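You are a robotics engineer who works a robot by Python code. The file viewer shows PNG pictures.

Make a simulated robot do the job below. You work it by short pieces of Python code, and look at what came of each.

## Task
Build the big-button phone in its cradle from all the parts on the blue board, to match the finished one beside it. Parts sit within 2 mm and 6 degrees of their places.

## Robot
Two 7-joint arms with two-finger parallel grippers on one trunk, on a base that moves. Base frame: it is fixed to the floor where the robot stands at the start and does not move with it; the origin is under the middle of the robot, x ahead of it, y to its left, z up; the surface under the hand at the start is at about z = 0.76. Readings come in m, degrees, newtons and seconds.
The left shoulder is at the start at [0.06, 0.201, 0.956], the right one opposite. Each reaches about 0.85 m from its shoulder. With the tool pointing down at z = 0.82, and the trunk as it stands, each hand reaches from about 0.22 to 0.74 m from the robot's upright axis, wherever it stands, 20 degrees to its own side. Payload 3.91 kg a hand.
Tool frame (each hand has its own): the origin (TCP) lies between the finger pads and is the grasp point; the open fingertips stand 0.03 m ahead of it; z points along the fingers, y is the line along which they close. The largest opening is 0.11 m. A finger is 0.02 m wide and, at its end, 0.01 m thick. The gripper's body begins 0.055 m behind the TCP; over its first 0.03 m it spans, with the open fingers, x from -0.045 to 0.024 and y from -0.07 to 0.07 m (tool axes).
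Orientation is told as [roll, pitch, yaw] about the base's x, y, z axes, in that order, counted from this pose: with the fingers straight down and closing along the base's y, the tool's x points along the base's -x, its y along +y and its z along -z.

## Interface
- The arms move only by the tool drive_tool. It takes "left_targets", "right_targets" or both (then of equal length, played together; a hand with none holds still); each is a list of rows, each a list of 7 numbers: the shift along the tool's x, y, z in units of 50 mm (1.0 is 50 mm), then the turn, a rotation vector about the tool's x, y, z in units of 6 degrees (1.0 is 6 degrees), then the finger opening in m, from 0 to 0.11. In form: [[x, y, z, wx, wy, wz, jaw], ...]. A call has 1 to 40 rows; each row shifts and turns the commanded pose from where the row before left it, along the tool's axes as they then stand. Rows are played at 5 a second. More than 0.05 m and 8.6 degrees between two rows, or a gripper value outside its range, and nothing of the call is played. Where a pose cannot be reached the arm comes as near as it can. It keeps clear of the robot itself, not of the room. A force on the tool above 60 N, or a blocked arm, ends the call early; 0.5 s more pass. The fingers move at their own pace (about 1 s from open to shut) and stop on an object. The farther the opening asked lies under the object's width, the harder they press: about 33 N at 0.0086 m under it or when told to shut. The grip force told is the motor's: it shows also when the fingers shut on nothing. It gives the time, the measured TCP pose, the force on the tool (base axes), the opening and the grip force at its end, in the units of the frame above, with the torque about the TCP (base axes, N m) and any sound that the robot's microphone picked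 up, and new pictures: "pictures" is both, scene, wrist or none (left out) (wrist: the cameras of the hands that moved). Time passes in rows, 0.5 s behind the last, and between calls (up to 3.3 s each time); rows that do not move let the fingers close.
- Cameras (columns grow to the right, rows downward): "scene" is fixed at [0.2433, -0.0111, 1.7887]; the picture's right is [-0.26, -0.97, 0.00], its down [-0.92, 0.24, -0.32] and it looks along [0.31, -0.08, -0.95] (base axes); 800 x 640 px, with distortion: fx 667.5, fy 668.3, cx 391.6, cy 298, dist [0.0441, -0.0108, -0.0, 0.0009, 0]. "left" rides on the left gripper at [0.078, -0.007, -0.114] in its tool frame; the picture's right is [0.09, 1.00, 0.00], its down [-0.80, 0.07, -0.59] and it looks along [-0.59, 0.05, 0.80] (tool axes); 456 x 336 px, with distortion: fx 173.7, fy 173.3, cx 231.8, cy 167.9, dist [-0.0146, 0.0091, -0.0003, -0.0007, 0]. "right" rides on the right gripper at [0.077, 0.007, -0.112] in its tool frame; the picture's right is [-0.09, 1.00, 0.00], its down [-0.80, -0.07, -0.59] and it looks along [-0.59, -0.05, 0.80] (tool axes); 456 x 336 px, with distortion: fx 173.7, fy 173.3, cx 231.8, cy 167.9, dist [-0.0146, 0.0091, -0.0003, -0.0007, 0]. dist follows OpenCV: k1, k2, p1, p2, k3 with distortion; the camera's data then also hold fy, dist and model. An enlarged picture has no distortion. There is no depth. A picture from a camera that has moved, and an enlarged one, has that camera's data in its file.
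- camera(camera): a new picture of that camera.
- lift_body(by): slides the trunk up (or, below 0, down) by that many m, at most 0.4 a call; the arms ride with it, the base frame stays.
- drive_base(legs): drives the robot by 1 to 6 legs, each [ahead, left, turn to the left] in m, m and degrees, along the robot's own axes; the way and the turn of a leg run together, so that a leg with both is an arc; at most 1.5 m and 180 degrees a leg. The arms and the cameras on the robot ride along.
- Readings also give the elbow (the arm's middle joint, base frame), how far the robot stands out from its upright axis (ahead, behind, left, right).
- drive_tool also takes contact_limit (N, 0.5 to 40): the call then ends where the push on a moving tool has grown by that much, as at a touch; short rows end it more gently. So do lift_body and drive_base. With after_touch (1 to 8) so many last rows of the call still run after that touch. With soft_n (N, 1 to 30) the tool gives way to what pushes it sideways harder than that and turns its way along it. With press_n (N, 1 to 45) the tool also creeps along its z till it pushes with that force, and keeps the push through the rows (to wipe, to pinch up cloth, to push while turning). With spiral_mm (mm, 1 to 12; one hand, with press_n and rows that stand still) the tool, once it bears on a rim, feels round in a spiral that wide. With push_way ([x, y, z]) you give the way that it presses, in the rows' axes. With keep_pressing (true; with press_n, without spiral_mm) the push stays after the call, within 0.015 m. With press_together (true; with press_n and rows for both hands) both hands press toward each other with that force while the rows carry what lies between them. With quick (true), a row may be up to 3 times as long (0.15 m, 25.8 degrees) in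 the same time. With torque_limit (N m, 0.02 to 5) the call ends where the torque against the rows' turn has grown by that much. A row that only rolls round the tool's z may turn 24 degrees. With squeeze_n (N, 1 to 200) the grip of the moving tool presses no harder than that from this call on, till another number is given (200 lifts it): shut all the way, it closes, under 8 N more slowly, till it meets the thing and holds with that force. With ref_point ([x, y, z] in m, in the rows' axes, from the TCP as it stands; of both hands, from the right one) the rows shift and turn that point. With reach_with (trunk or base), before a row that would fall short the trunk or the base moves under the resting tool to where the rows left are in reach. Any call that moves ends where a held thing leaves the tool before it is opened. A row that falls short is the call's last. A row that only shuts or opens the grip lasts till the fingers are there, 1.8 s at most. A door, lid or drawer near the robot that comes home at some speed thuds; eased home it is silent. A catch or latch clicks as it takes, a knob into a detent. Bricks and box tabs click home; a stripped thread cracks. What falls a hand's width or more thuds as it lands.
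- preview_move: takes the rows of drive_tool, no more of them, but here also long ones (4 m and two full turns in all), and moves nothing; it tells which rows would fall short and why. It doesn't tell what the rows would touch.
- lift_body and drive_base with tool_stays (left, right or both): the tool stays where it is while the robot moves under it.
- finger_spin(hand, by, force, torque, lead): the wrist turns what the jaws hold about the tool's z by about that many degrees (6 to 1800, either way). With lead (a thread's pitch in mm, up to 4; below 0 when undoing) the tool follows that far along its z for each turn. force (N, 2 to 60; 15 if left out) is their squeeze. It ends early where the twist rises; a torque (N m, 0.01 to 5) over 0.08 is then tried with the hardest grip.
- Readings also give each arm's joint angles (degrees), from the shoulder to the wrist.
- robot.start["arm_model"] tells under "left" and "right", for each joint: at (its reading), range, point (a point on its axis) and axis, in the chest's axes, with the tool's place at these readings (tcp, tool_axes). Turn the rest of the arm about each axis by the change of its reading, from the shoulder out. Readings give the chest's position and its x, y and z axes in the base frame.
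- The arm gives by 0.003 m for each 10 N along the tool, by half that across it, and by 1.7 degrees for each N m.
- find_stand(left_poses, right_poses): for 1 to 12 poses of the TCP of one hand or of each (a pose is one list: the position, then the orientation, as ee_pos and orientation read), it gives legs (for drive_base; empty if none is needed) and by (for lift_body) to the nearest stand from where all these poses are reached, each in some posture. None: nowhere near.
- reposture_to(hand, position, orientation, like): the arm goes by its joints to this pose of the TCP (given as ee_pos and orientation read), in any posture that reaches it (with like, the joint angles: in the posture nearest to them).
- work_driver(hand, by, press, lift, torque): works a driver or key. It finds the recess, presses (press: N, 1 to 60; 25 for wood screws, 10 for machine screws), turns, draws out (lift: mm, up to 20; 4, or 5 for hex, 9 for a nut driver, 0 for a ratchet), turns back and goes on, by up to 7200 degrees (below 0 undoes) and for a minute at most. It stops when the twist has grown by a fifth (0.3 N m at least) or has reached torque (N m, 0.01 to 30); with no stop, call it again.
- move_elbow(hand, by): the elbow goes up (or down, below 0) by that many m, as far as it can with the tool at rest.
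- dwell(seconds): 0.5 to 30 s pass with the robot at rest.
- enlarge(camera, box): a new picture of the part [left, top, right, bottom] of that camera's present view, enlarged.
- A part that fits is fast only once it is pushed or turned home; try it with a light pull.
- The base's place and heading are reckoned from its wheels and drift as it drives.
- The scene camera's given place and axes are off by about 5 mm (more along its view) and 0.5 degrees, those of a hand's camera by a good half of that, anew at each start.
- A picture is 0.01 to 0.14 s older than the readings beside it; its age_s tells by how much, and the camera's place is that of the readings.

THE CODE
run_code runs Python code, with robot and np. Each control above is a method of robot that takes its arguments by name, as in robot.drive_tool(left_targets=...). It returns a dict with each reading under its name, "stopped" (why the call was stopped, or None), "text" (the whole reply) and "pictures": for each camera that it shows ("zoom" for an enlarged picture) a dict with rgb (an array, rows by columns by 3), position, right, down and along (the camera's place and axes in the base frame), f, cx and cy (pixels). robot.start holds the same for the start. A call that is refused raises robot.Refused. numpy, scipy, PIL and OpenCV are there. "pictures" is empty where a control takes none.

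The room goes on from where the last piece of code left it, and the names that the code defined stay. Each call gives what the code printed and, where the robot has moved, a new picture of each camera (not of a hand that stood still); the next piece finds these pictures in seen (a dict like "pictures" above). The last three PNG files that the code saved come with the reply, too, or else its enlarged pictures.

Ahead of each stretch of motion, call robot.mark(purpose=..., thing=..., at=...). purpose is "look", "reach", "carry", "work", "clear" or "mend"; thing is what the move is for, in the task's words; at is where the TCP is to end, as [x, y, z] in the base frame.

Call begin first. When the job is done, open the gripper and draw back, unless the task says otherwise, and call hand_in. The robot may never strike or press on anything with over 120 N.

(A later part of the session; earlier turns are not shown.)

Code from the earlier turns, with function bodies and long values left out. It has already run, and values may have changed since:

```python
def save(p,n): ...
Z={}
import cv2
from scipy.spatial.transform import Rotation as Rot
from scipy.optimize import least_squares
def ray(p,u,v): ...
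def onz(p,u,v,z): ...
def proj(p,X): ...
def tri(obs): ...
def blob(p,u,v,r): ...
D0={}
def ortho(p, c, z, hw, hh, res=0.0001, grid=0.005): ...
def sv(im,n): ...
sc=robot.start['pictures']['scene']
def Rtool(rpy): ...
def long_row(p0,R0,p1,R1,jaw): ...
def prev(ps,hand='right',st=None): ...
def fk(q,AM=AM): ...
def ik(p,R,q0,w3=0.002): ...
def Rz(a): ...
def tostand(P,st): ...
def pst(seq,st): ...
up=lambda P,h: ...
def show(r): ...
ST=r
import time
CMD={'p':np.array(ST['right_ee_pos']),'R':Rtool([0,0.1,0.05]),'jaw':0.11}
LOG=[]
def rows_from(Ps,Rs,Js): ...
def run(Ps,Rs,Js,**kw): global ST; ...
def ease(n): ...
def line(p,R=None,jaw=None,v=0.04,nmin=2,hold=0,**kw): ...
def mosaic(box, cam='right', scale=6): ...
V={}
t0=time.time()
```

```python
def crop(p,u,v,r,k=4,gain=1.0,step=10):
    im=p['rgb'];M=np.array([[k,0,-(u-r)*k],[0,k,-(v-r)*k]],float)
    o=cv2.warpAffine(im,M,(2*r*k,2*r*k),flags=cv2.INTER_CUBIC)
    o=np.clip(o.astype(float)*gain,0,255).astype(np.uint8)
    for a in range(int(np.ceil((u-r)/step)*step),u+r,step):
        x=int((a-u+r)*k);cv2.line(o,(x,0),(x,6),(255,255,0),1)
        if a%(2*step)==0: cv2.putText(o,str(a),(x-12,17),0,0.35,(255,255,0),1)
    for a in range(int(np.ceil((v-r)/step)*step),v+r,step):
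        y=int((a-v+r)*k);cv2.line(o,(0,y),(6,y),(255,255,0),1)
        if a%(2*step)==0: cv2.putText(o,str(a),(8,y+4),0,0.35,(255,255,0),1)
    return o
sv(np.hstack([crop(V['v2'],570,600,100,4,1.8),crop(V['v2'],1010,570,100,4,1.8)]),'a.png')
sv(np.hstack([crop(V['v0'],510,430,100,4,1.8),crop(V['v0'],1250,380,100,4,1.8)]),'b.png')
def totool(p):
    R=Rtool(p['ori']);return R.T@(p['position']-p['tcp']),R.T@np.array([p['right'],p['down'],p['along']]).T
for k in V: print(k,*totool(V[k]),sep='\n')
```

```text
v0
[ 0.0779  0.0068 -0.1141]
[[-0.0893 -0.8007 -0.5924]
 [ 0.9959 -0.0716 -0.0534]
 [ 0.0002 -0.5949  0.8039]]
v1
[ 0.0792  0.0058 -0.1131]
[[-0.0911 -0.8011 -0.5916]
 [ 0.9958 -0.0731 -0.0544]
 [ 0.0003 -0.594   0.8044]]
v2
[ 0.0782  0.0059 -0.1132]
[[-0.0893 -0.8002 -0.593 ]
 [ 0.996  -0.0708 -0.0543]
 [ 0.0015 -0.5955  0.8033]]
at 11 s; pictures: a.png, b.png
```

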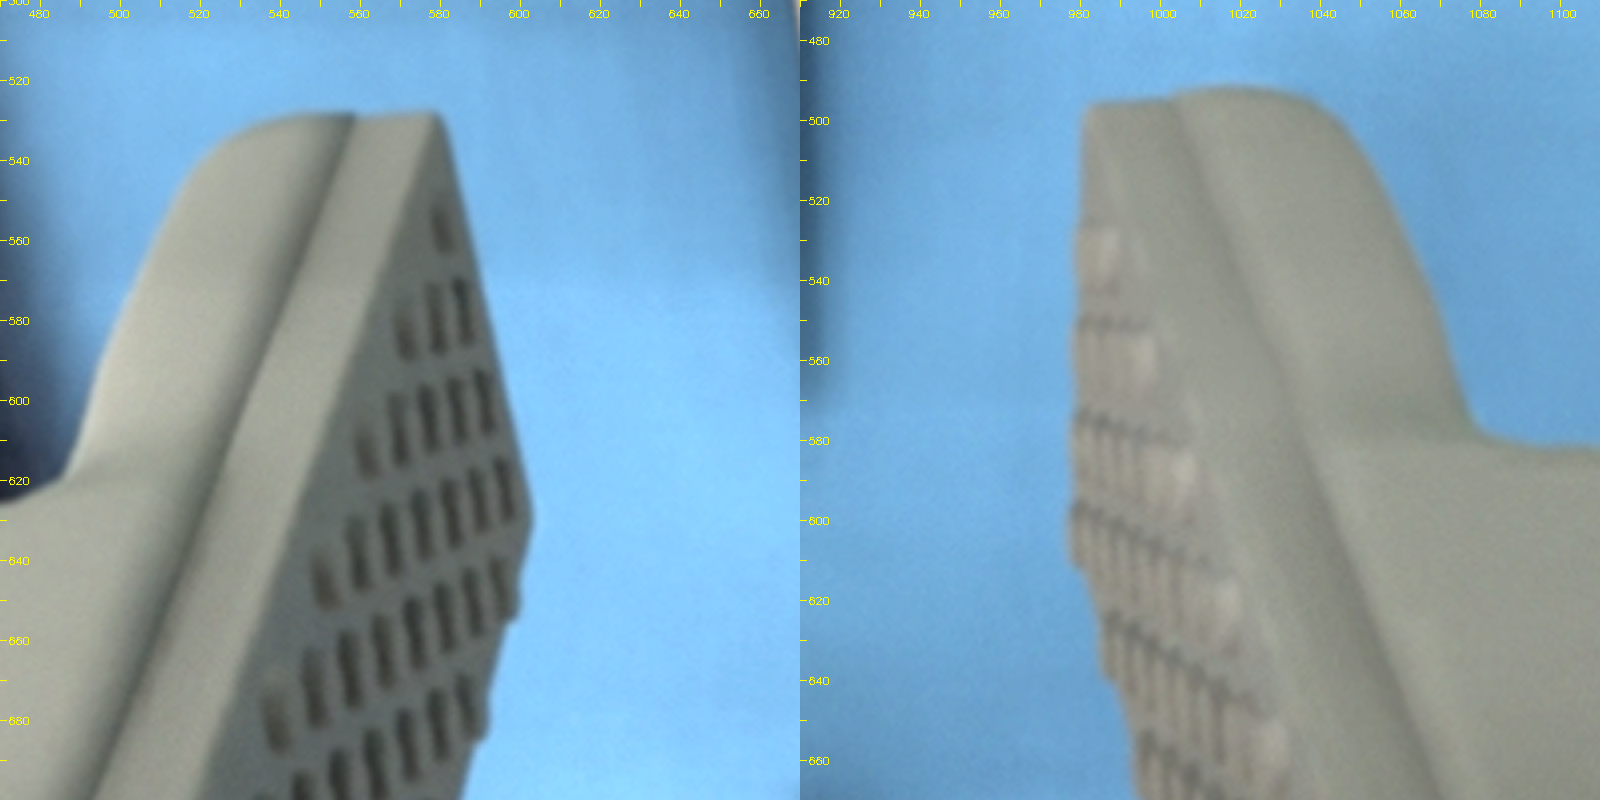

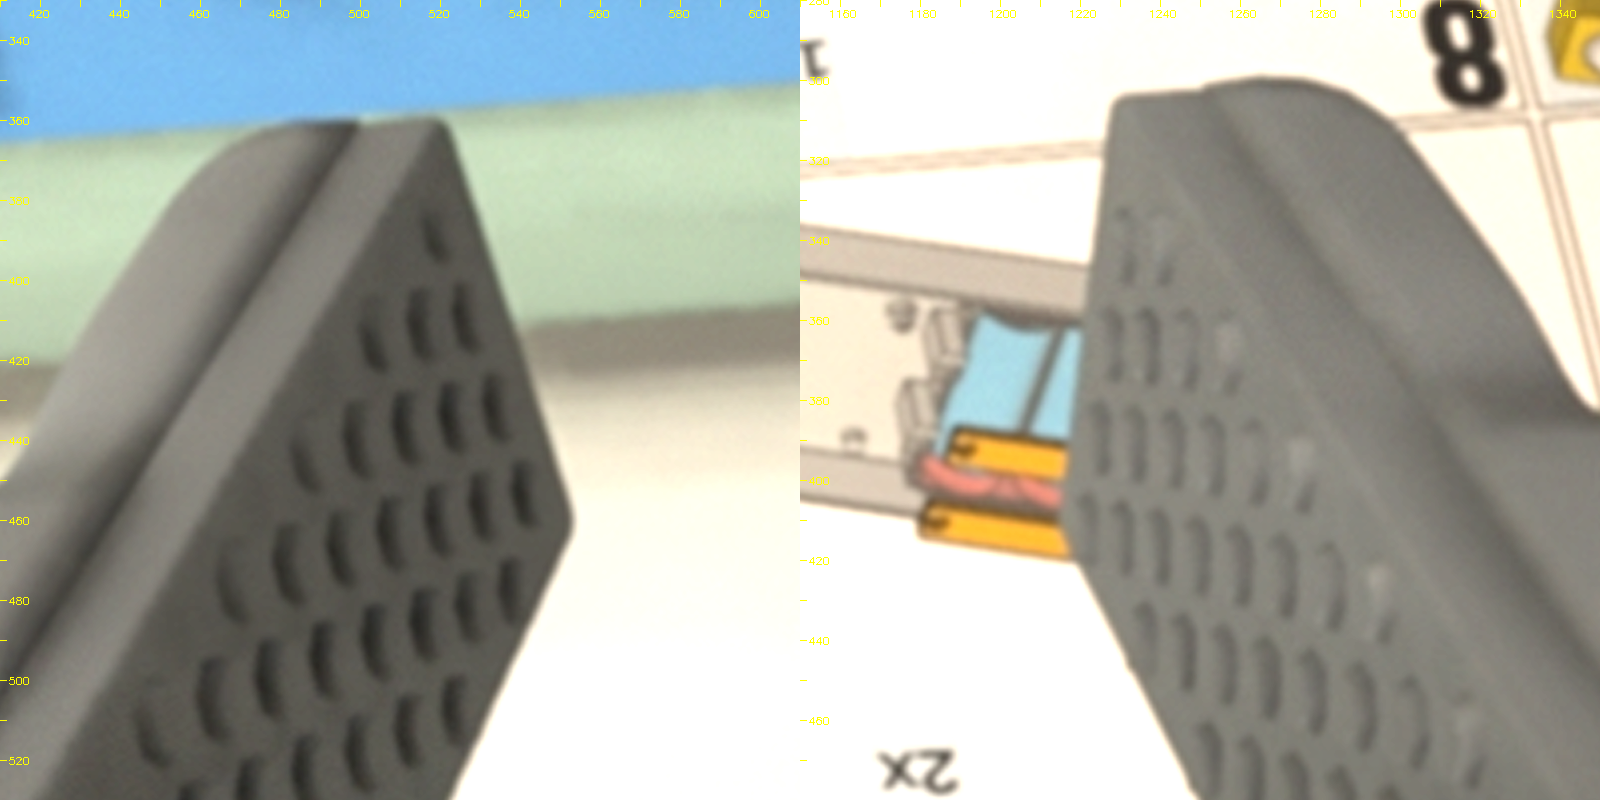

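```python
def CR(p):
    M=np.array([p['right'],p['down'],p['along']]).T
    U,_,Vt=np.linalg.svd(M);return U@Vt
def setpose(p,R,t):
    q=dict(p);q['position']=np.array(t);q['right'],q['down'],q['along']=R[:,0],R[:,1],R[:,2];return q
for k in V:
    p=V[k];print(k,p['cmdR'].T@(p['position']-p['cmdp']),Rot.from_matrix(p['cmdR'].T@CR(p)).as_euler('xyz',degrees=True))
FING=[('v2',(580.5,527.8),(+1,-1)),('v2',(604,631),(-1,-1)),('v2',(981,496.2),(1,1)),('v2',(978.5,601),(-1,1)),
      ('v0',(521.5,358.8),(1,-1)),('v0',(554,461),(-1,-1)),('v0',(1228,304.3),(1,1)),('v0',(1214.3,410),(-1,1))]
Rn=Rot.from_matrix(np.mean([totool(V[k])[1] for k in V],0)).as_matrix();tn=np.mean([totool(V[k])[0] for k in V],0)
print(tn)
for k,uv,(sx,sy) in FING:
    p=setpose(V[k],Rn,tn);o,d=ray(p,*uv);w=V[k]['width']
    print(k,sx,sy,(o+d*(0.03-o[2])/d[2])*1000,w*500)
```

```text
v0 [ 0.0777  0.007  -0.1143] [-36.4084  -0.1255  95.0764]
v1 [ 0.0802  0.0059 -0.1143] [-36.2374   0.0613  95.1283]
v2 [ 0.0803  0.0048 -0.1135] [-36.2338   0.0875  95.1218]
[ 0.0784  0.0062 -0.1135]
v2 1 -1 [  9.3588 -32.2251  30.    ] 30.900000000000002
v2 -1 -1 [ -9.208  -32.2968  30.    ] 30.900000000000002
v2 1 1 [ 9.1316 28.2677 30.    ] 30.900000000000002
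v2 -1 1 [-8.9839 28.1995 30.    ] 30.900000000000002
v0 1 -1 [  9.5714 -55.3212  30.    ] 55.050000000000004
v0 -1 -1 [ -9.0627 -55.4891  30.    ] 55.050000000000004
v0 1 1 [ 8.9666 51.3412 30.    ] 55.050000000000004
v0 -1 1 [-9.0239 51.1118 30.    ] 55.050000000000004
at 11 s; pictures: none, as the robot has not moved
```

```python
def patch(p,X,hw,hh,res,ang=0,R3=None):
    W=int(round(2*hw/res))|1;H=int(round(2*hh/res))|1
    jj,ii=np.meshgrid(np.arange(W)-W//2,np.arange(H)-H//2)
    L=np.c_[-ii.ravel()*res,-jj.ravel()*res,np.zeros(W*H)]
    P=np.array(X)+L@(Rz(ang) if R3 is None else R3).T
    uv=proj(p,P).reshape(H,W,2).astype(np.float32)
    h,w=p['rgb'].shape[:2]
    ok=uv[...,0].min()>0 and uv[...,1].min()>0 and uv[...,0].max()<w and uv[...,1].max()<h
    return cv2.remap(p['rgb'],uv[...,0],uv[...,1],cv2.INTER_CUBIC),ok
def gray(im): return cv2.GaussianBlur(im.astype(np.float32).mean(2),(0,0),1.0)
def match(p,X,tm,res,srch,ang=0):
    H,W=tm.shape[:2]
    im,ok=patch(p,X,(W//2)*res+srch,(H//2)*res+srch,res,ang)
    c=cv2.matchTemplate(gray(im),gray(tm),cv2.TM_CCOEFF_NORMED)
    _,s,_,(j,i)=cv2.minMaxLoc(c)
    if not(0<i<c.shape[0]-1 and 0<j<c.shape[1]-1): return None,0,None
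    dj=0.5*(c[i,j-1]-c[i,j+1])/(c[i,j-1]-2*c[i,j]+c[i,j+1]);di=0.5*(c[i-1,j]-c[i+1,j])/(c[i-1,j]-2*c[i,j]+c[i+1,j])
    d=np.array([-(i+di-(c.shape[0]-1)/2)*res,-(j+dj-(c.shape[1]-1)/2)*res,0])
    Y=np.array(X)+Rz(ang)@d
    return proj(p,Y)[0],s,Y
KEYS={'6':('k1',258,535,0),'2':('k1',433,492,0),'3':('k1',607,451,90),'1':('k1',212,352,0),'8':('k1',386,307,0),'5':('k1',555,270,-90),'*':('k1',725,229,90),'#':('k1',166,174,90),'MENU':('k1',336,129,0),'END':('k1',505,89,0),'7':('k1',674,48,180),
      '4':('k2',309,540,0),'CALL':('k2',479,497,180),'0':('k2',422,321,-90),'9':('k2',365,146,90)}
FE={}
RES=0.0001
for n,(z,u,v,a) in KEYS.items():
    X=onz(Z[z],u,v,0.778)
    FE[n]=dict(X=X,ang=a,tm=patch(Z[z],X,0.006,0.0034,RES,a)[0],obs={z:np.array([u,v],float)})
for n,z,u,v,hw,hh in [('dT','disp',415,455,0.012,0.002),('dA','disp',185,264,0.0012,0.0012),('dB','disp',490,190,0.0012,0.0012),('dC','disp',562,399,0.0012,0.0012),('dD','disp',252,473,0.0012,0.0012),('spk','lens',274,511,0.006,0.0025),('led','lens',559,443,0.0036,0.0036)]:
    X=onz(Z[z],u,v,0.775)
    FE[n]=dict(X=X,ang=0,tm=patch(Z[z],X,hw,hh,RES)[0],obs={z:np.array([u,v],float)})
for n,f in FE.items():
    s_=[]
    for k in ['v0','v1','v2']:
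        if n in('dA','dB','dC','dD'): continue
        uv,s,Y=match(V[k],f['X']+[0,-0.004,0],f['tm'],RES,0.012,f['ang'])
        if s>0.7: f['obs'][k]=uv
        s_.append((round(s,2),None if Y is None else ((Y-f['X'])[:2]*1000).round(1).tolist()))
    print(n,f['X'],s_)
```

```text
6 [0.7472 0.0066 0.778 ] [(0.89, [2.6, -8.5]), (0.93, [2.9, -10.6]), (0, None)]
2 [ 0.7476 -0.0377  0.778 ] [(0.88, [2.1, -7.6]), (0.93, [2.4, -9.1]), (0, None)]
3 [ 0.7475 -0.0819  0.778 ] [(0.87, [1.7, -6.8]), (0.92, [1.9, -7.6]), (0, None)]
1 [0.7992 0.0069 0.778 ] [(0.86, [1.6, -9.2]), (0.92, [1.2, -11.4]), (0, None)]
8 [ 0.8004 -0.0379  0.778 ] [(0.84, [1.1, -8.3]), (0.9, [0.7, -9.9]), (0, None)]
5 [ 0.7997 -0.0813  0.778 ] [(0.87, [0.6, -7.5]), (0.93, [0.1, -8.4]), (1.0, [-11.9, -11.9])]
* [ 0.8001 -0.1254  0.778 ] [(0.79, [0.3, -6.7]), (0.89, [-0.3, -6.9]), (0.91, [-0.7, -12.4])]
# [0.8514 0.0075 0.778 ] [(0.74, [0.4, -9.7]), (0.88, [-0.4, -11.9]), (0, None)]
MENU [ 0.853  -0.0369  0.778 ] [(0.65, [-0.1, -8.9]), (0.24, [6.6, 3.6]), (0, None)]
END [ 0.8533 -0.0811  0.778 ] [(0.66, [-0.4, -8.1]), (0.82, [-1.6, -9.1]), (1.0, [-3.1, 5.8])]
7 [ 0.8539 -0.1257  0.778 ] [(0.88, [-0.8, -7.3]), (0.93, [-2.0, -7.6]), (1.0, [-8.1, -5.0])]
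4 [ 0.7487 -0.127   0.778 ] [(0.86, [1.1, -6.0]), (0.94, [1.3, -6.2]), (0.92, [1.6, -11.6])]
CALL [ 0.7495 -0.1709  0.778 ] [(0.72, [0.6, -5.2]), (0.88, [0.7, -4.7]), (0.92, [1.0, -9.4])]
0 [ 0.8009 -0.1699  0.778 ] [(0.91, [-0.4, -5.9]), (0.95, [-1.0, -5.5]), (0.85, [-1.4, -10.3])]
9 [ 0.8535 -0.1689  0.778 ] [(0.86, [-1.3, -6.5]), (0.94, [-2.5, -6.1]), (1.0, [-8.2, 6.9])]
dT [ 0.7392 -0.2505  0.775 ] [(0.62, [0.1, -3.9]), (0.79, [0.4, -2.2]), (0.78, [0.8, -5.9])]
dA [ 0.7728 -0.2298  0.775 ] []
dB [ 0.7731 -0.2705  0.775 ] []
dC [ 0.742  -0.2708  0.775 ] []
dD [ 0.742  -0.2298  0.775 ] []
spk [ 0.8104 -0.2266  0.775 ] [(0.93, [-0.8, -4.9]), (0.96, [-1.6, -3.8]), (0.97, [-2.3, -8.0])]
led [ 0.8107 -0.2728  0.775 ] [(0.89, [-1.2, -3.9]), (0.93, [-2.1, -2.3]), (0.93, [-3.0, -5.9])]
at 11 s; pictures: none, as the robot has not moved
```

```python
for n in ['5','END','7','9']: FE[n]['obs'].pop('v2',None)
FE['MENU']['obs'].pop('v1',None)
SC0=(CR(sc),np.array(sc['position']))
def rv(a): return Rot.from_rotvec(a).as_matrix()
def ba(views,FE,FING,verbose=True):
    names=list(FE);nv=len(views)
    def unpack(x):
        Rtc=rv(x[0:3])@Rn;ttc=tn+x[3:6]
        S=(rv(x[6:9])@SC0[0],SC0[1]+x[9:12])
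        fin=x[12:15]
        P={k:(rv(x[15+6*i:18+6*i])@Rtool(V[k]['ori']),V[k]['tcp']+x[18+6*i:21+6*i]) for i,k in enumerate(views)}
        Xs=x[15+6*nv:].reshape(-1,3)
        return Rtc,ttc,S,fin,P,Xs
    def res(x,det=False):
        Rtc,ttc,S,fin,P,Xs=unpack(x);r=[];D={}
        cams={k:setpose(V[k],P[k][0]@Rtc,P[k][1]+P[k][0]@ttc) for k in views}
        for n,X in zip(names,Xs):
            for k,uv in FE[n]['obs'].items():
                if k in cams: e=(proj(cams[k],X)[0]-uv)/0.3
                elif k in Z: e=(proj(setpose(Z[k],*S),X)[0]-uv)/(0.3*Z[k]['f']/4000)
                else: continue
                r+=list(e);D[n,k]=e
        for k,uv,(sx,sy) in FING:
            e=(proj(setpose(V[k],Rtc,ttc),[sx*fin[0],sy*(V[k]['width']/2+fin[1]),0.03])[0]-uv)/np.array([0.6,0.6 if sx>0 else 1.5]);r+=list(e);D[k,sx,sy]=e
        r+=list(x[0:3]/0.006)+list(x[3:6]/0.005)+list(x[6:9]/0.02)+list(x[9:12]/0.02)+[(fin[0]-0.0097)/0.001,(fin[1]-0.0005)/0.001]
        for i in range(nv): r+=list(x[15+6*i:18+6*i]/0.0015)+list(x[18+6*i:21+6*i]/0.0006)
        r+=[(X[2]-fin[2])/0.00005 for n,X in zip(names,Xs) if n in KEYS]
        zt=Xs[names.index('dT')][2]
        r+=[(X[2]-zt)/0.00005 for n,X in zip(names,Xs) if n in('dA','dB','dC','dD')]
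        return D if det else np.array(r)
    x0=np.r_[np.zeros(12),0.0097,0.0005,0.776,np.zeros(6*nv),np.concatenate([FE[n]['X'] for n in names])]
    s=least_squares(res,x0,x_scale=1e-3,loss='soft_l1')
    Rtc,ttc,S,fin,P,Xs=unpack(s.x)
    sd=np.sqrt(np.diag(np.linalg.inv(s.jac.T@s.jac)))
    print('cost',s.cost,len(s.fun),'mount rot deg',np.degrees(s.x[:3]),'+-',np.degrees(sd[:3]),'t mm',s.x[3:6]*1000,'+-',sd[3:6]*1000,'fin',fin*1000)
    print('scene',np.degrees(s.x[6:9]),s.x[9:12]*1000)
    for i,k in enumerate(views):
        Rc,tc=P[k][0]@Rtc,P[k][1]+P[k][0]@ttc
        print(k,'vs reading',np.degrees(s.x[15+6*i:18+6*i]).round(2),(s.x[18+6*i:21+6*i]*1000).round(2),'| given cam in true tool',P[k][0].T@(V[k]['position']-P[k][1])*1000,np.degrees(Rot.from_matrix(P[k][0].T@CR(V[k])@Rn.T).as_rotvec()).round(2),'| vs cmd',((P[k][1]-V[k]['cmdp'])*1000).round(2))
    D=res(s.x,True)
    print('large',{k:v.round(1) for k,v in D.items() if np.abs(v).max()>2})
    return Rtc,ttc,S,fin,P,dict(zip(names,Xs))
Rtc,ttc,SC,fin_,PV,XS=ba(['v0','v1','v2'],FE,FING)
for n,X in XS.items(): print(n,X*1000)
```

```text
cost 11.420871887004893 189 mount rot deg [-0.1878 -0.072  -0.3447] +- [0.0831 0.1057 0.0755] t mm [ 3.7874  1.3887 -6.5616] +- [0.376  0.2996 0.4857] fin [  9.6125   0.728  778.7189]
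scene [-0.0655 -0.1136 -0.4168] [  4.5271  -0.6959 -11.6252]
v0 vs reading [ 0.05 -0.03 -0.01] [0.17 0.17 0.05] | given cam in true tool [  78.0019    6.7518 -114.1246] [ 0.02  0.02 -0.04] | vs cmd [0.17 0.17 0.05]
v1 vs reading [-0.02  0.05 -0.05] [-0.63 -0.97  0.05] | given cam in true tool [  78.6662    6.692  -112.9925] [-0.05 -0.    0.02] | vs cmd [-2.03 -0.57  0.95]
v2 vs reading [-0.02 -0.02  0.08] [ 0.3   0.43 -0.09] | given cam in true tool [  78.4462    5.527  -113.2936] [ 0.03 -0.03  0.04] | vs cmd [-2.4  -0.27 -0.19]
large {}
6 [748.2002   0.914  778.7178]
2 [748.2987 -42.873  778.716 ]
3 [747.9261 -86.5388 778.7195]
1 [799.7126   0.8272 778.7157]
8 [800.5695 -43.4873 778.7167]
5 [799.5711 -86.3787 778.7181]
* [ 799.6984 -130.0183  778.7233]
# [851.3216   1.1192 778.7248]
MENU [852.641  -42.8911 778.7189]
END [852.6369 -86.5862 778.7194]
7 [ 852.9667 -130.6473  778.7196]
4 [ 748.8247 -131.168   778.7189]
CALL [ 749.1903 -174.525   778.7291]
0 [ 800.0836 -174.0715  778.707 ]
9 [ 852.2817 -173.3667  778.7191]
dT [ 739.0101 -253.4996  774.8195]
dA [ 772.4429 -233.2618  774.8195]
dB [ 772.4656 -273.5735  774.8195]
dC [ 741.6776 -273.6028  774.8195]
dD [ 741.9106 -233.0209  774.8195]
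spk [ 809.8035 -230.4023  774.8471]
led [ 810.0175 -276.341   774.3057]
at 11 s; pictures: none, as the robot has not moved
```

```python
def scn(p): return setpose(p,*SC)
def hv(k): return setpose(V[k],PV[k][0]@Rtc,PV[k][1]+PV[k][0]@ttc)
def og(p,X,hw,hh,res,ang=0,gain=1.0,R3=None,step=0.002):
    im,_=patch(p,X,hw,hh,res,ang,R3);im=np.clip(im*float(gain),0,255).astype(np.uint8);H,W=im.shape[:2]
    for k in range(-int(hh/step),int(hh/step)+1):
        i=int(round(H//2-k*step/res));cv2.line(im,(0,i),(6,i),(255,255,0),1);cv2.putText(im,'%g'%(k*step*1000),(8,i+4),0,0.35,(255,255,0),1)
    for k in range(-int(hw/step),int(hw/step)+1):
        j=int(round(W//2-k*step/res));cv2.line(im,(j,0),(j,6),(255,255,0),1);cv2.putText(im,'%g'%(k*step*1000),(j-6,18),0,0.35,(255,255,0),1)
    return im
def tanv(p,X):
    d=np.array(X)-p['position'];return d[:2]/-d[2]
for n,b in dict(k4=[366,182,396,210],kC=[392,176,422,204],sp=[418,138,466,162]).items():
    pass
ims=[]
for p,n in [(scn(Z['k2']),'4'),(hv('v2'),'4'),(hv('v2'),'*')]:
    ims.append(og(p,XS[n],0.013,0.014,0.00005));print(n,tanv(p,XS[n]))
sv(np.hstack(ims),'a.png')
ims=[]
for p,n in [(scn(Z['lens']),'spk'),(scn(Z['lens']),'led'),(hv('v2'),'spk'),(hv('v2'),'led')]:
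    ims.append(og(p,XS[n],0.01,0.012,0.00005,gain=1.3));print(n,tanv(p,XS[n]))
sv(np.hstack(ims),'b.png')
Xd=np.array([0.755,-0.2533,0.7748])
ims=[]
for p in [scn(Z['disp']),hv('v2')]:
    ims.append(og(p,Xd,0.027,0.027,0.00007));print(tanv(p,Xd+[-0.019,0,0]))
sv(np.hstack(ims),'c.png')
```

```text
4 [ 0.5018 -0.1196]
4 [0.4336 0.6405]
* [0.717 0.647]
spk [ 0.5607 -0.2181]
led [ 0.5606 -0.2638]
spk [0.7569 0.086 ]
led [ 0.7559 -0.164 ]
[ 0.4871 -0.241 ]
[ 0.3545 -0.0388]
at 11 s; pictures: a.png, b.png, c.png
```

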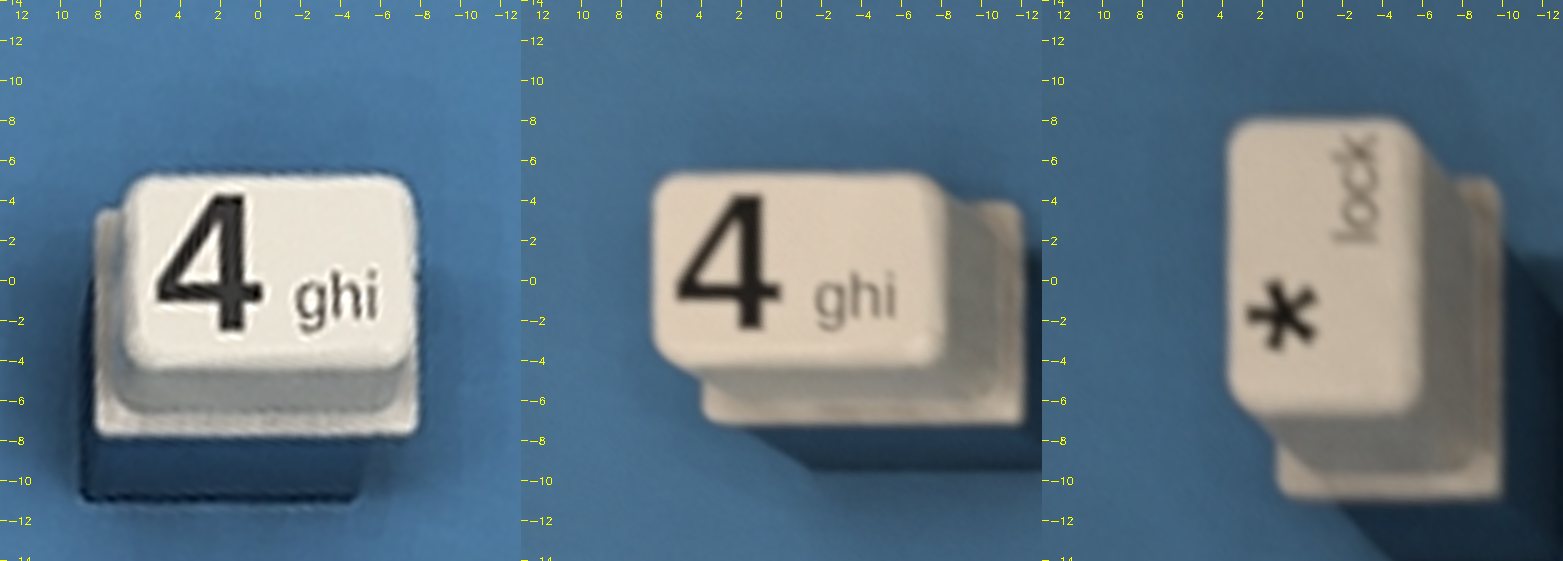

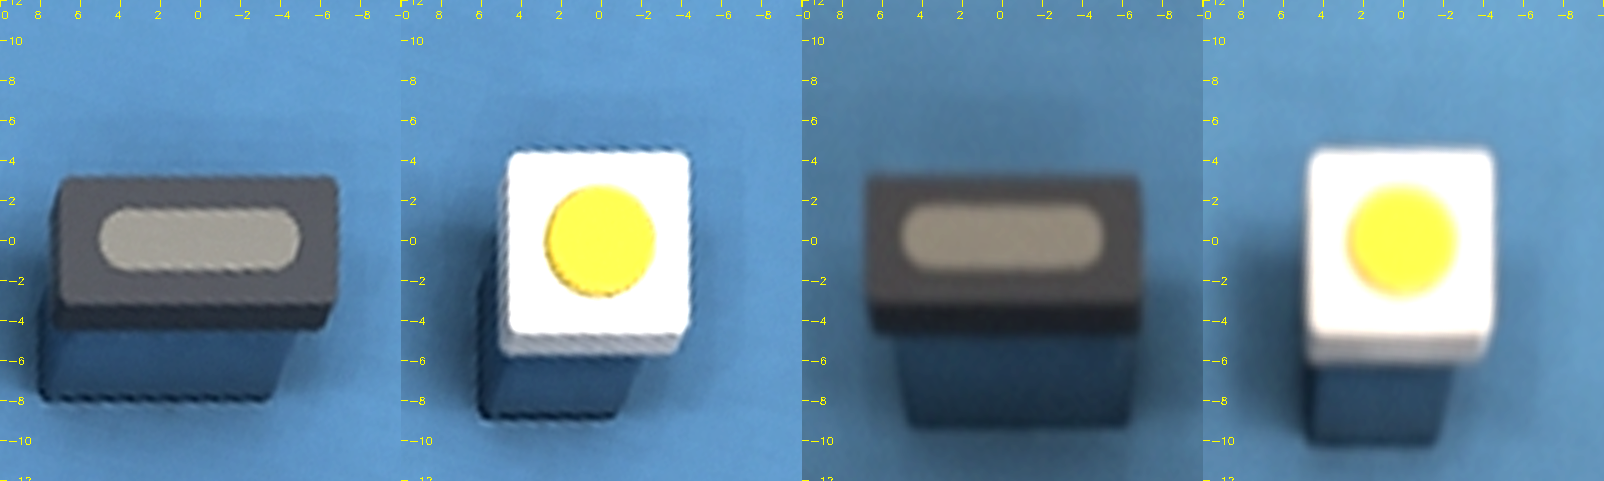

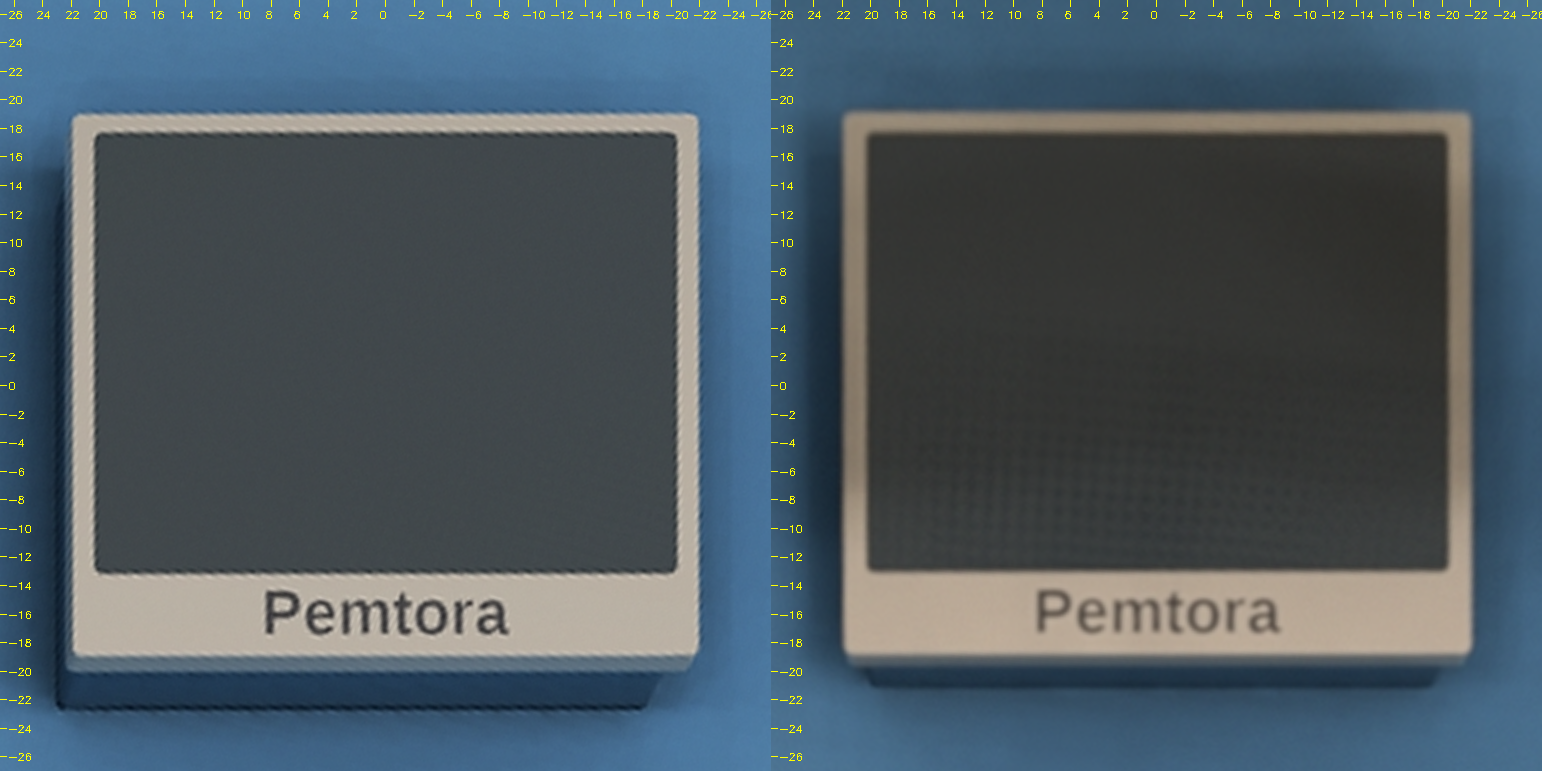

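```python
def rebase(R,p): CMD['R']=R.copy();CMD['p']=np.array(p,float)
def pose0(v):
    # tool pose from the two noisy sources (TCP reading and the camera's place)
    R1=Rtool(v['ori']);R2=CR(v)@Rn.T
    R=Rot.from_matrix([R1,R2]).mean().as_matrix()
    return R,(v['tcp']+v['position']-R@tn)/2
def cam(v,R,p): return setpose(v,R@Rtc,p+R@ttc)
def locate(v,feats,srch=0.003,smin=0.75,init=None,verbose=True,srot=0.0012,spos=0.0008):
    R0,p0=pose0(v);R,p=(R0,p0) if init is None else init
    for it in range(2):
        c=cam(v,R,p);obs=[]
        for n,f in feats.items():
            uv=proj(c,f['X'])[0]
            if not(20<uv[0]<v['rgb'].shape[1]-20 and 20<uv[1]<v['rgb'].shape[0]-20): continue
            uv,s,Y=match(c,f['X'],f['tm'],RES,srch if it==0 else 0.0007,f['ang'])
            if smin<s<0.9999: obs.append((n,f['X'],uv,s))
        X=np.array([o[1] for o in obs]);U=np.array([o[2] for o in obs])
        def res(x):
            return np.r_[((proj(cam(v,rv(x[:3])@R0,p0+x[3:]),X)-U)/0.4).ravel(),x[:3]/srot,x[3:]/spos]
        s=least_squares(res,np.r_[Rot.from_matrix(R@R0.T).as_rotvec(),p-p0],x_scale=1e-3,loss='soft_l1')
        R,p=rv(s.x[:3])@R0,p0+s.x[3:]
    e=s.fun[:-6].reshape(-1,2)*0.4
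    if verbose: print('locate n',len(obs),'rms px %.2f'%np.sqrt((e**2).mean()),'p',(p*1000).round(2),'rpy',rpy(R).round(2),'vs readings',(s.x[3:]*1000).round(2),np.degrees(s.x[:3]).round(2),'vs cmd',((p-v['cmdp'])*1000).round(2),'bad',[(o[0],ee.round(1).tolist()) for o,ee in zip(obs,e) if np.abs(ee).max()>1.2])
    v['T']=(R,p);v['obs']={o[0]:o[2] for o in obs}
    return R,p
def rpy(R): return Rot.from_matrix(R@np.diag([-1,1,-1.])).as_euler('xyz',degrees=True)
BF={}
for n,f in FE.items():
    src=scn(Z[[k for k in f['obs'] if k in Z][0]]);H,W=f['tm'].shape[:2]
    BF[n]=dict(X=XS[n],ang=f['ang'],tm=patch(src,XS[n],(W//2)*RES,(H//2)*RES,RES,f['ang'])[0])
R,p=locate(V['v2'],BF);rebase(R,p)
line([0.7551,-0.2533,0.8030],Rtool([0,0,0]),0.052,v=0.012,hold=1)
V['v3']=mosaic([110,60,380,185])
R,p=locate(V['v3'],BF)
sv(V['v3']['rgb'],'a.png')
```

```text
locate n 11 rms px 0.24 p [ 752.51 -253.18  837.74] rpy [0.14 0.24 0.04] vs readings [ 0.07  0.68 -0.03] [-0.04 -0.03  0.02] vs cmd [-2.49 -0.18 -0.26] bad []
t 12.4 stop None cmd [ 0.7551 -0.2533  0.803 ] meas-cmd mm [ 1.4 -0.2 -0.2] ori [0.1, -0.2, 0.0] F [0.4, -0.2, 0.7] w 0.0518 0.1 q [38.1, 52.8, -6.5, 72.2, -14.3, 42.4, -31.9] trunk 1.1056
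["right joints allow a turn about the tool's z of: [240.0, -160.0]"]
locate n 9 rms px 0.24 p [ 756.   -253.63  803.31] rpy [ 0.08 -0.23  0.04] vs readings [-0.75  0.28  0.58] [-0.02 -0.04 -0.  ] vs cmd [ 0.9  -0.33  0.31] bad []
at 12 s; pictures: scene, right, a.png
```

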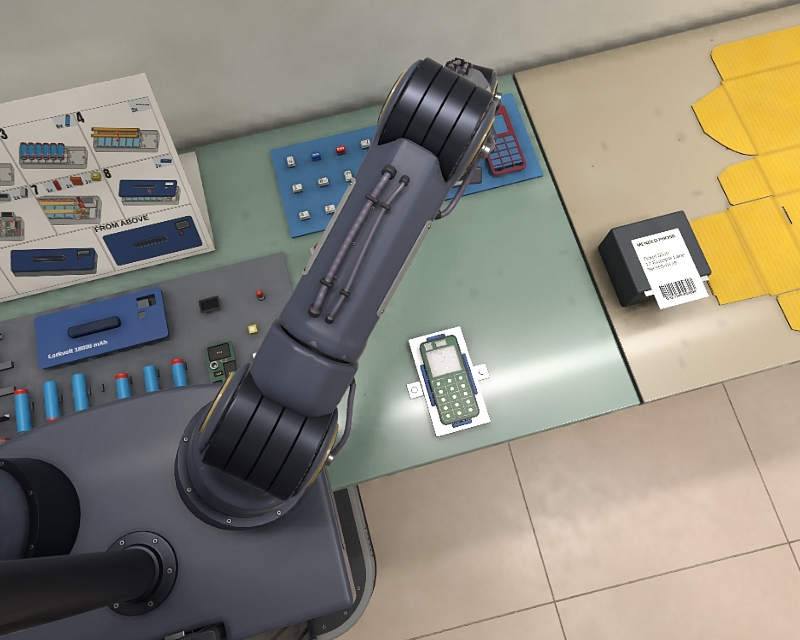

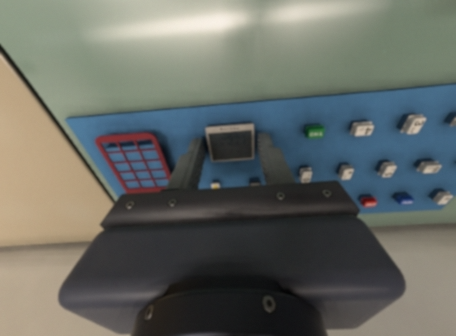

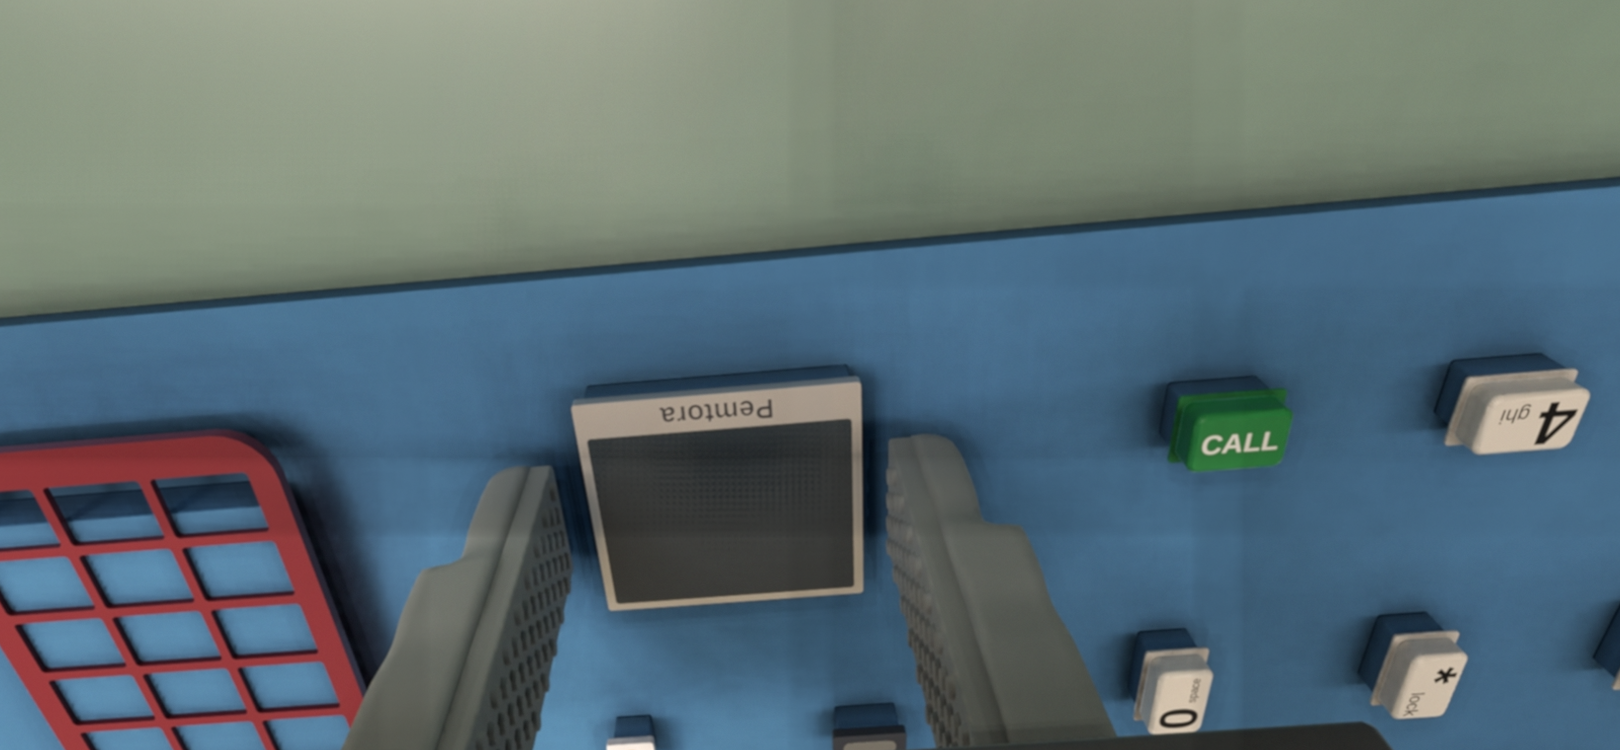

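```python
def step(d=(0,0,0),jaw=None,n=1,hold=0,R=None,**kw):
    jaw=CMD['jaw'] if jaw is None else jaw
    R=CMD['R'] if R is None else R
    r_=Rot.from_matrix(CMD['R'].T@R).as_rotvec()
    s=np.r_[np.arange(1,n+1)/n,np.ones(hold)]
    return run([CMD['p']+np.array(d)*k for k in s],[CMD['R']@rv(r_*k) for k in s],[jaw]*len(s),**kw)
def grip(d=(0,0,0),sq=5):
    p=CMD['p']+np.array(d)
    if np.any(d): return run([p,p,p],[CMD['R']]*3,[CMD['jaw'],0.0,0.0],squeeze_n=sq)
    return run([p,p],[CMD['R']]*2,[0.0,0.0],squeeze_n=sq)
grip((0,0.0002,-0.0006),5)
V['v4']=mosaic([110,60,380,185])
BF.pop('dT',None)
BFk={k:v for k,v in BF.items() if not k.startswith('d')}
R,p=locate(V['v4'],BFk)
R,p=locate(V['v3'],BFk)
sv(V['v4']['rgb'],'a.png')
```

```text
t 14.1 stop None cmd [ 0.7551 -0.2531  0.8024] meas-cmd mm [ 1.6 -0.4  0.7] ori [-0.1, -0.2, 0.0] F [-0.1, -0.4, 0.5] w 0.044 3.9 q [37.8, 52.8, -6.7, 72.4, -14.4, 42.1, -31.7] trunk 1.1056
["right joints allow a turn about the tool's z of: [240.0, -160.0]"]
locate n 4 rms px 0.12 p [ 756.26 -252.53  802.68] rpy [-0.14 -0.21  0.07] vs readings [-0.1   0.09 -0.42] [-0.   -0.02  0.06] vs cmd [1.16 0.57 0.28] bad []
locate n 4 rms px 0.10 p [ 756.14 -253.62  803.22] rpy [ 0.11 -0.2   0.08] vs readings [-0.61  0.29  0.49] [ 0.   -0.01  0.04] vs cmd [ 1.04 -0.32  0.22] bad []
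at 14 s; pictures: scene, right, a.png
```

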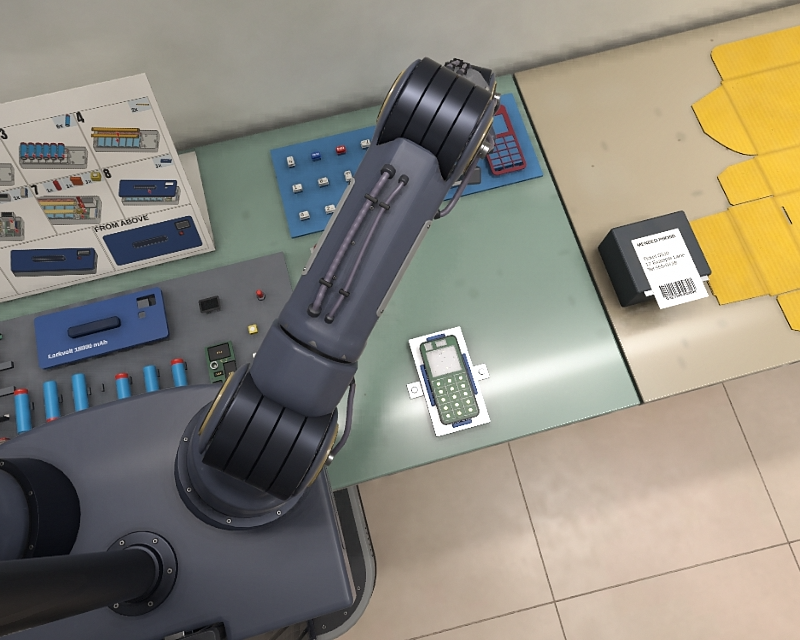

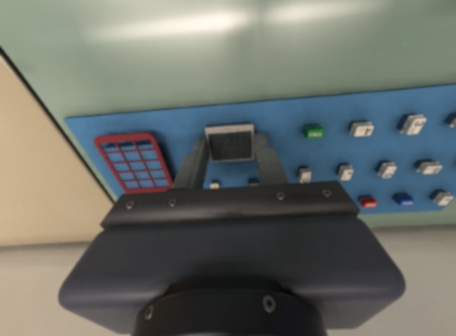

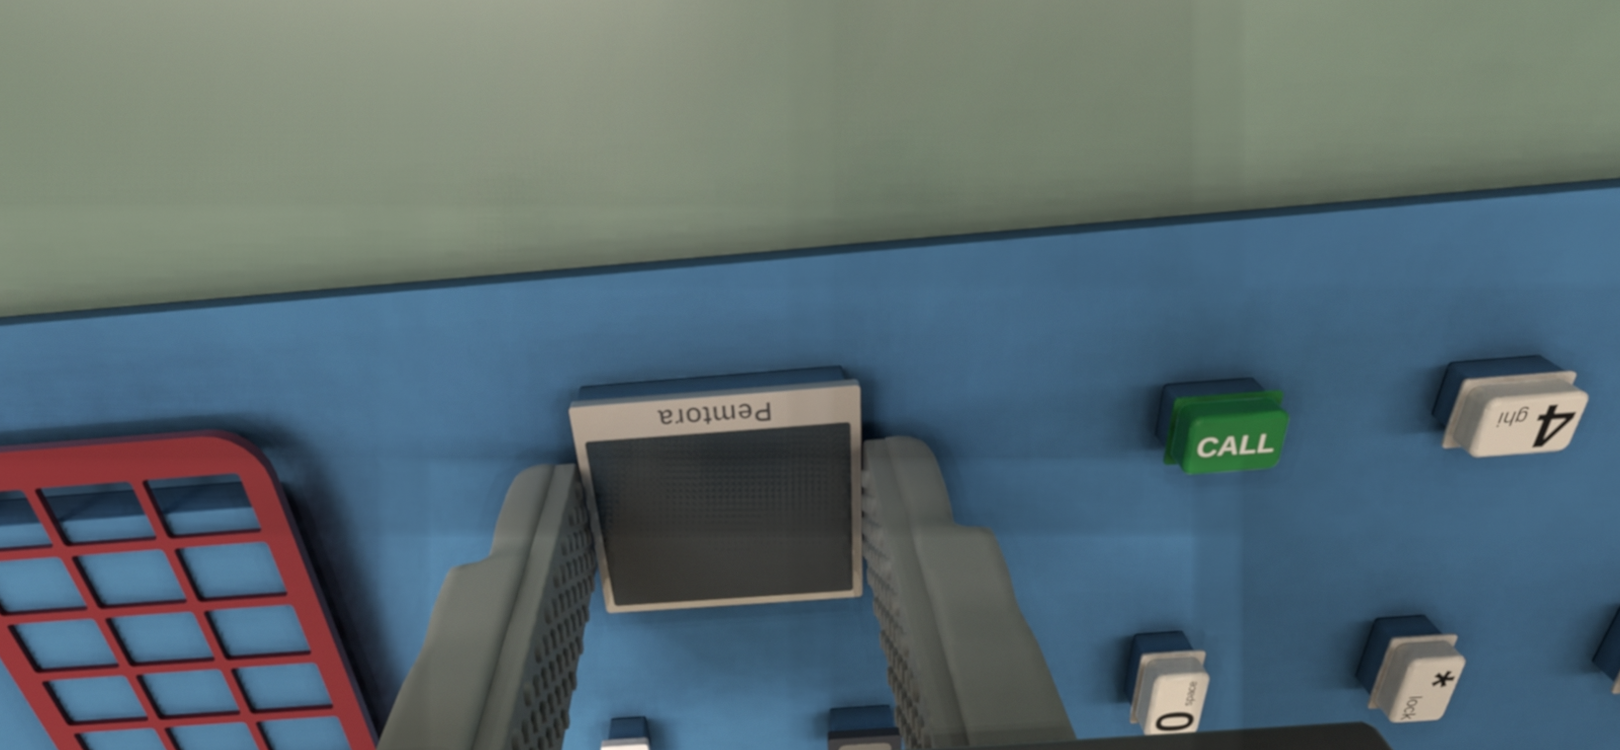

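```python
from scipy.interpolate import BSpline
def flypath(ctrl,R1=None,dyaw=None,v=0.042,jaw=None,jaw_at=0.0,hold=1,r0=0.08,r1=0.92,slow=0.25):
    ctrl=np.array([CMD['p']]+list(ctrl),float);k=min(3,len(ctrl)-1);m=len(ctrl)
    kn=np.r_[np.zeros(k),np.linspace(0,1,m-k+1),np.ones(k)]
    C=BSpline(kn,ctrl,k)(np.linspace(0,1,800));L=np.r_[0,np.cumsum(np.linalg.norm(np.diff(C,axis=0),axis=1))]
    R0=CMD['R'];R1=R0 if R1 is None else R1
    if dyaw is None: dyaw=(rpy(R1)[2]-rpy(R0)[2]+180)%360-180
    rest=Rot.from_matrix(R1@(Rz(dyaw)@R0).T).as_rotvec()
    for n in range(3,41-hold):
        t=np.arange(1,n+1)/n
        tt=np.linspace(0,1,400);vel=np.clip(np.minimum(tt,1-tt)/slow,0,1);vel=0.08+0.92*np.sin(vel*np.pi/2)**2
        S=np.cumsum(vel);S=(S-S[0])/(S[-1]-S[0]);s=np.interp(t,tt,S)
        u=np.clip((s-r0)/(r1-r0),0,1) if abs(dyaw)>5 else s
        if np.diff(np.r_[0,s]).max()*L[-1]<=v and np.diff(np.r_[0,u]).max()*abs(dyaw)<=8.4: break
    Ps=[np.array([np.interp(a*L[-1],L,C[:,i]) for i in range(3)]) for a in s]
    Rs=[rv(rest*b)@Rz(dyaw*b)@R0 for b in u]
    jaw=CMD['jaw'] if jaw is None else jaw
    Js=[jaw if a>=jaw_at else CMD['jaw'] for a in s]
    return Ps+[Ps[-1]]*hold,Rs+[Rs[-1]]*hold,Js+[jaw]*hold
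def fly(ctrl,R1=None,dyaw=None,v=0.042,jaw=None,jaw_at=0.0,hold=1,r0=0.08,r1=0.92,**kw):
    Ps,Rs,Js=flypath(ctrl,R1,dyaw,v,jaw,jaw_at,hold,r0,r1)
    t=robot.preview_move(right_targets=rows_from(Ps,Rs,Js))['text']
    if 'every row' not in t: print('NOT MOVED',t);return None
    return run(Ps,Rs,Js,**kw)
for ij in [(0,1),(4,1),(0,0),(0,2)]: print(ij,onz(scn(Z['cradle']),*D0[ij][0],0.771))
c0=onz(scn(Z['cradle']),*D0[0,1][0],0.771)
tgt=np.array([c0[0]+0.0318,c0[1],0.845])
robot.mark(purpose='carry',thing='the display',at=[float(tgt[0]),float(tgt[1]),0.803])
p=CMD['p']
fly([p+[0,0,0.03],p+[-0.02,0.005,0.075],tgt+[0.06,-0.02,0.04],tgt])
V['v5']=mosaic([150,45,310,185])
sv(V['v5']['rgb'],'a.png')
```

```text
(0, 1) [ 0.422  -0.1512  0.771 ]
(4, 1) [ 0.3718 -0.1513  0.771 ]
(0, 0) [ 0.422  -0.1336  0.771 ]
(0, 2) [ 0.422  -0.1687  0.771 ]
t 16.9 stop None cmd [ 0.4538 -0.1512  0.845 ] meas-cmd mm [ 0.8 -0.6 -0.5] ori [-0.2, -0.2, 0.0] F [-0.2, 0.0, 0.4] w 0.044 3.5 q [58.2, 22.4, -12.6, 133.8, -21.8, 5.6, -47.7] trunk 1.1032
["right joints allow a turn about the tool's z of: [310.0, -170.0]"]
at 17 s; pictures: scene, right, a.png
```

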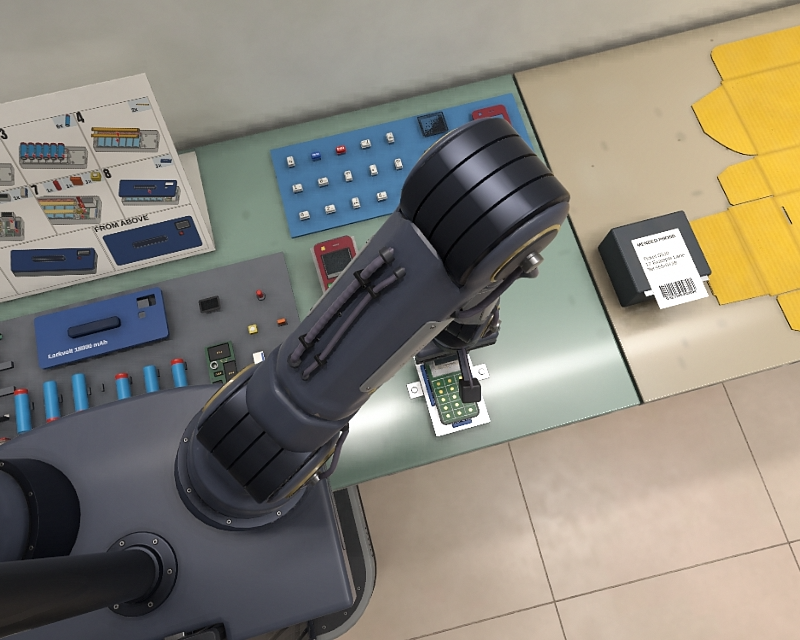

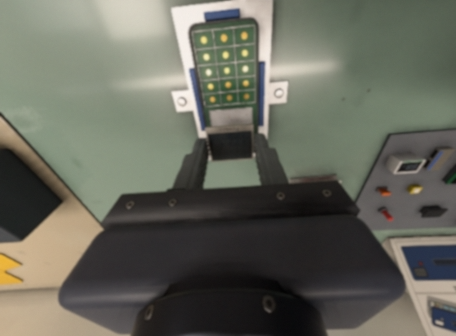

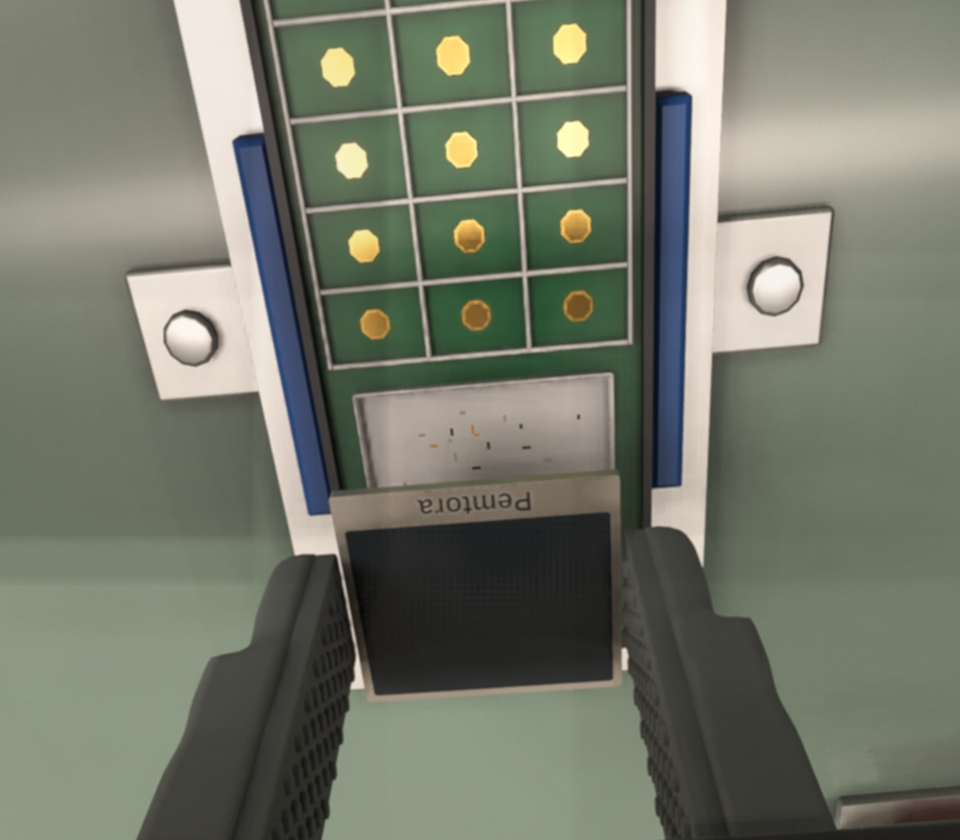

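```python
V['v5']=mosaic([160,0,300,170])
sv(V['v5']['rgb'],'a.png')
def dome(p,X,srch=0.0038,ang=0):
    im,ok=patch(p,X,srch+0.001,srch+0.001,0.00005,ang)
    if not ok: return None
    a=im.astype(float);g=cv2.GaussianBlur(np.log(a[...,0]+8),(0,0),1.5)
    H=g.shape[0];c=np.array([H//2,H//2],float)
    m=(a[...,0]-0.85*a[...,1])>0
    n,l,st,ce=cv2.connectedComponentsWithStats(cv2.morphologyEx(m.astype(np.uint8),cv2.MORPH_OPEN,np.ones((25,25),np.uint8)))
    if n<2: return None
    k=1+np.argmax(st[1:,4])
    if not 5500<st[k,4]<12000: return None
    d=ce[k]-c
    return proj(p,np.array(X)+Rz(ang)@np.array([-d[1],-d[0],0])*0.00005)[0],st[k,4]
R,p=pose0(V['v5']);c5=cam(V['v5'],R,p)
sv(og(c5,[0.405,-0.1512,0.771],0.04,0.05,0.0001,step=0.005),'b.png')
```

```text
at 17 s; pictures: a.png, b.png
```

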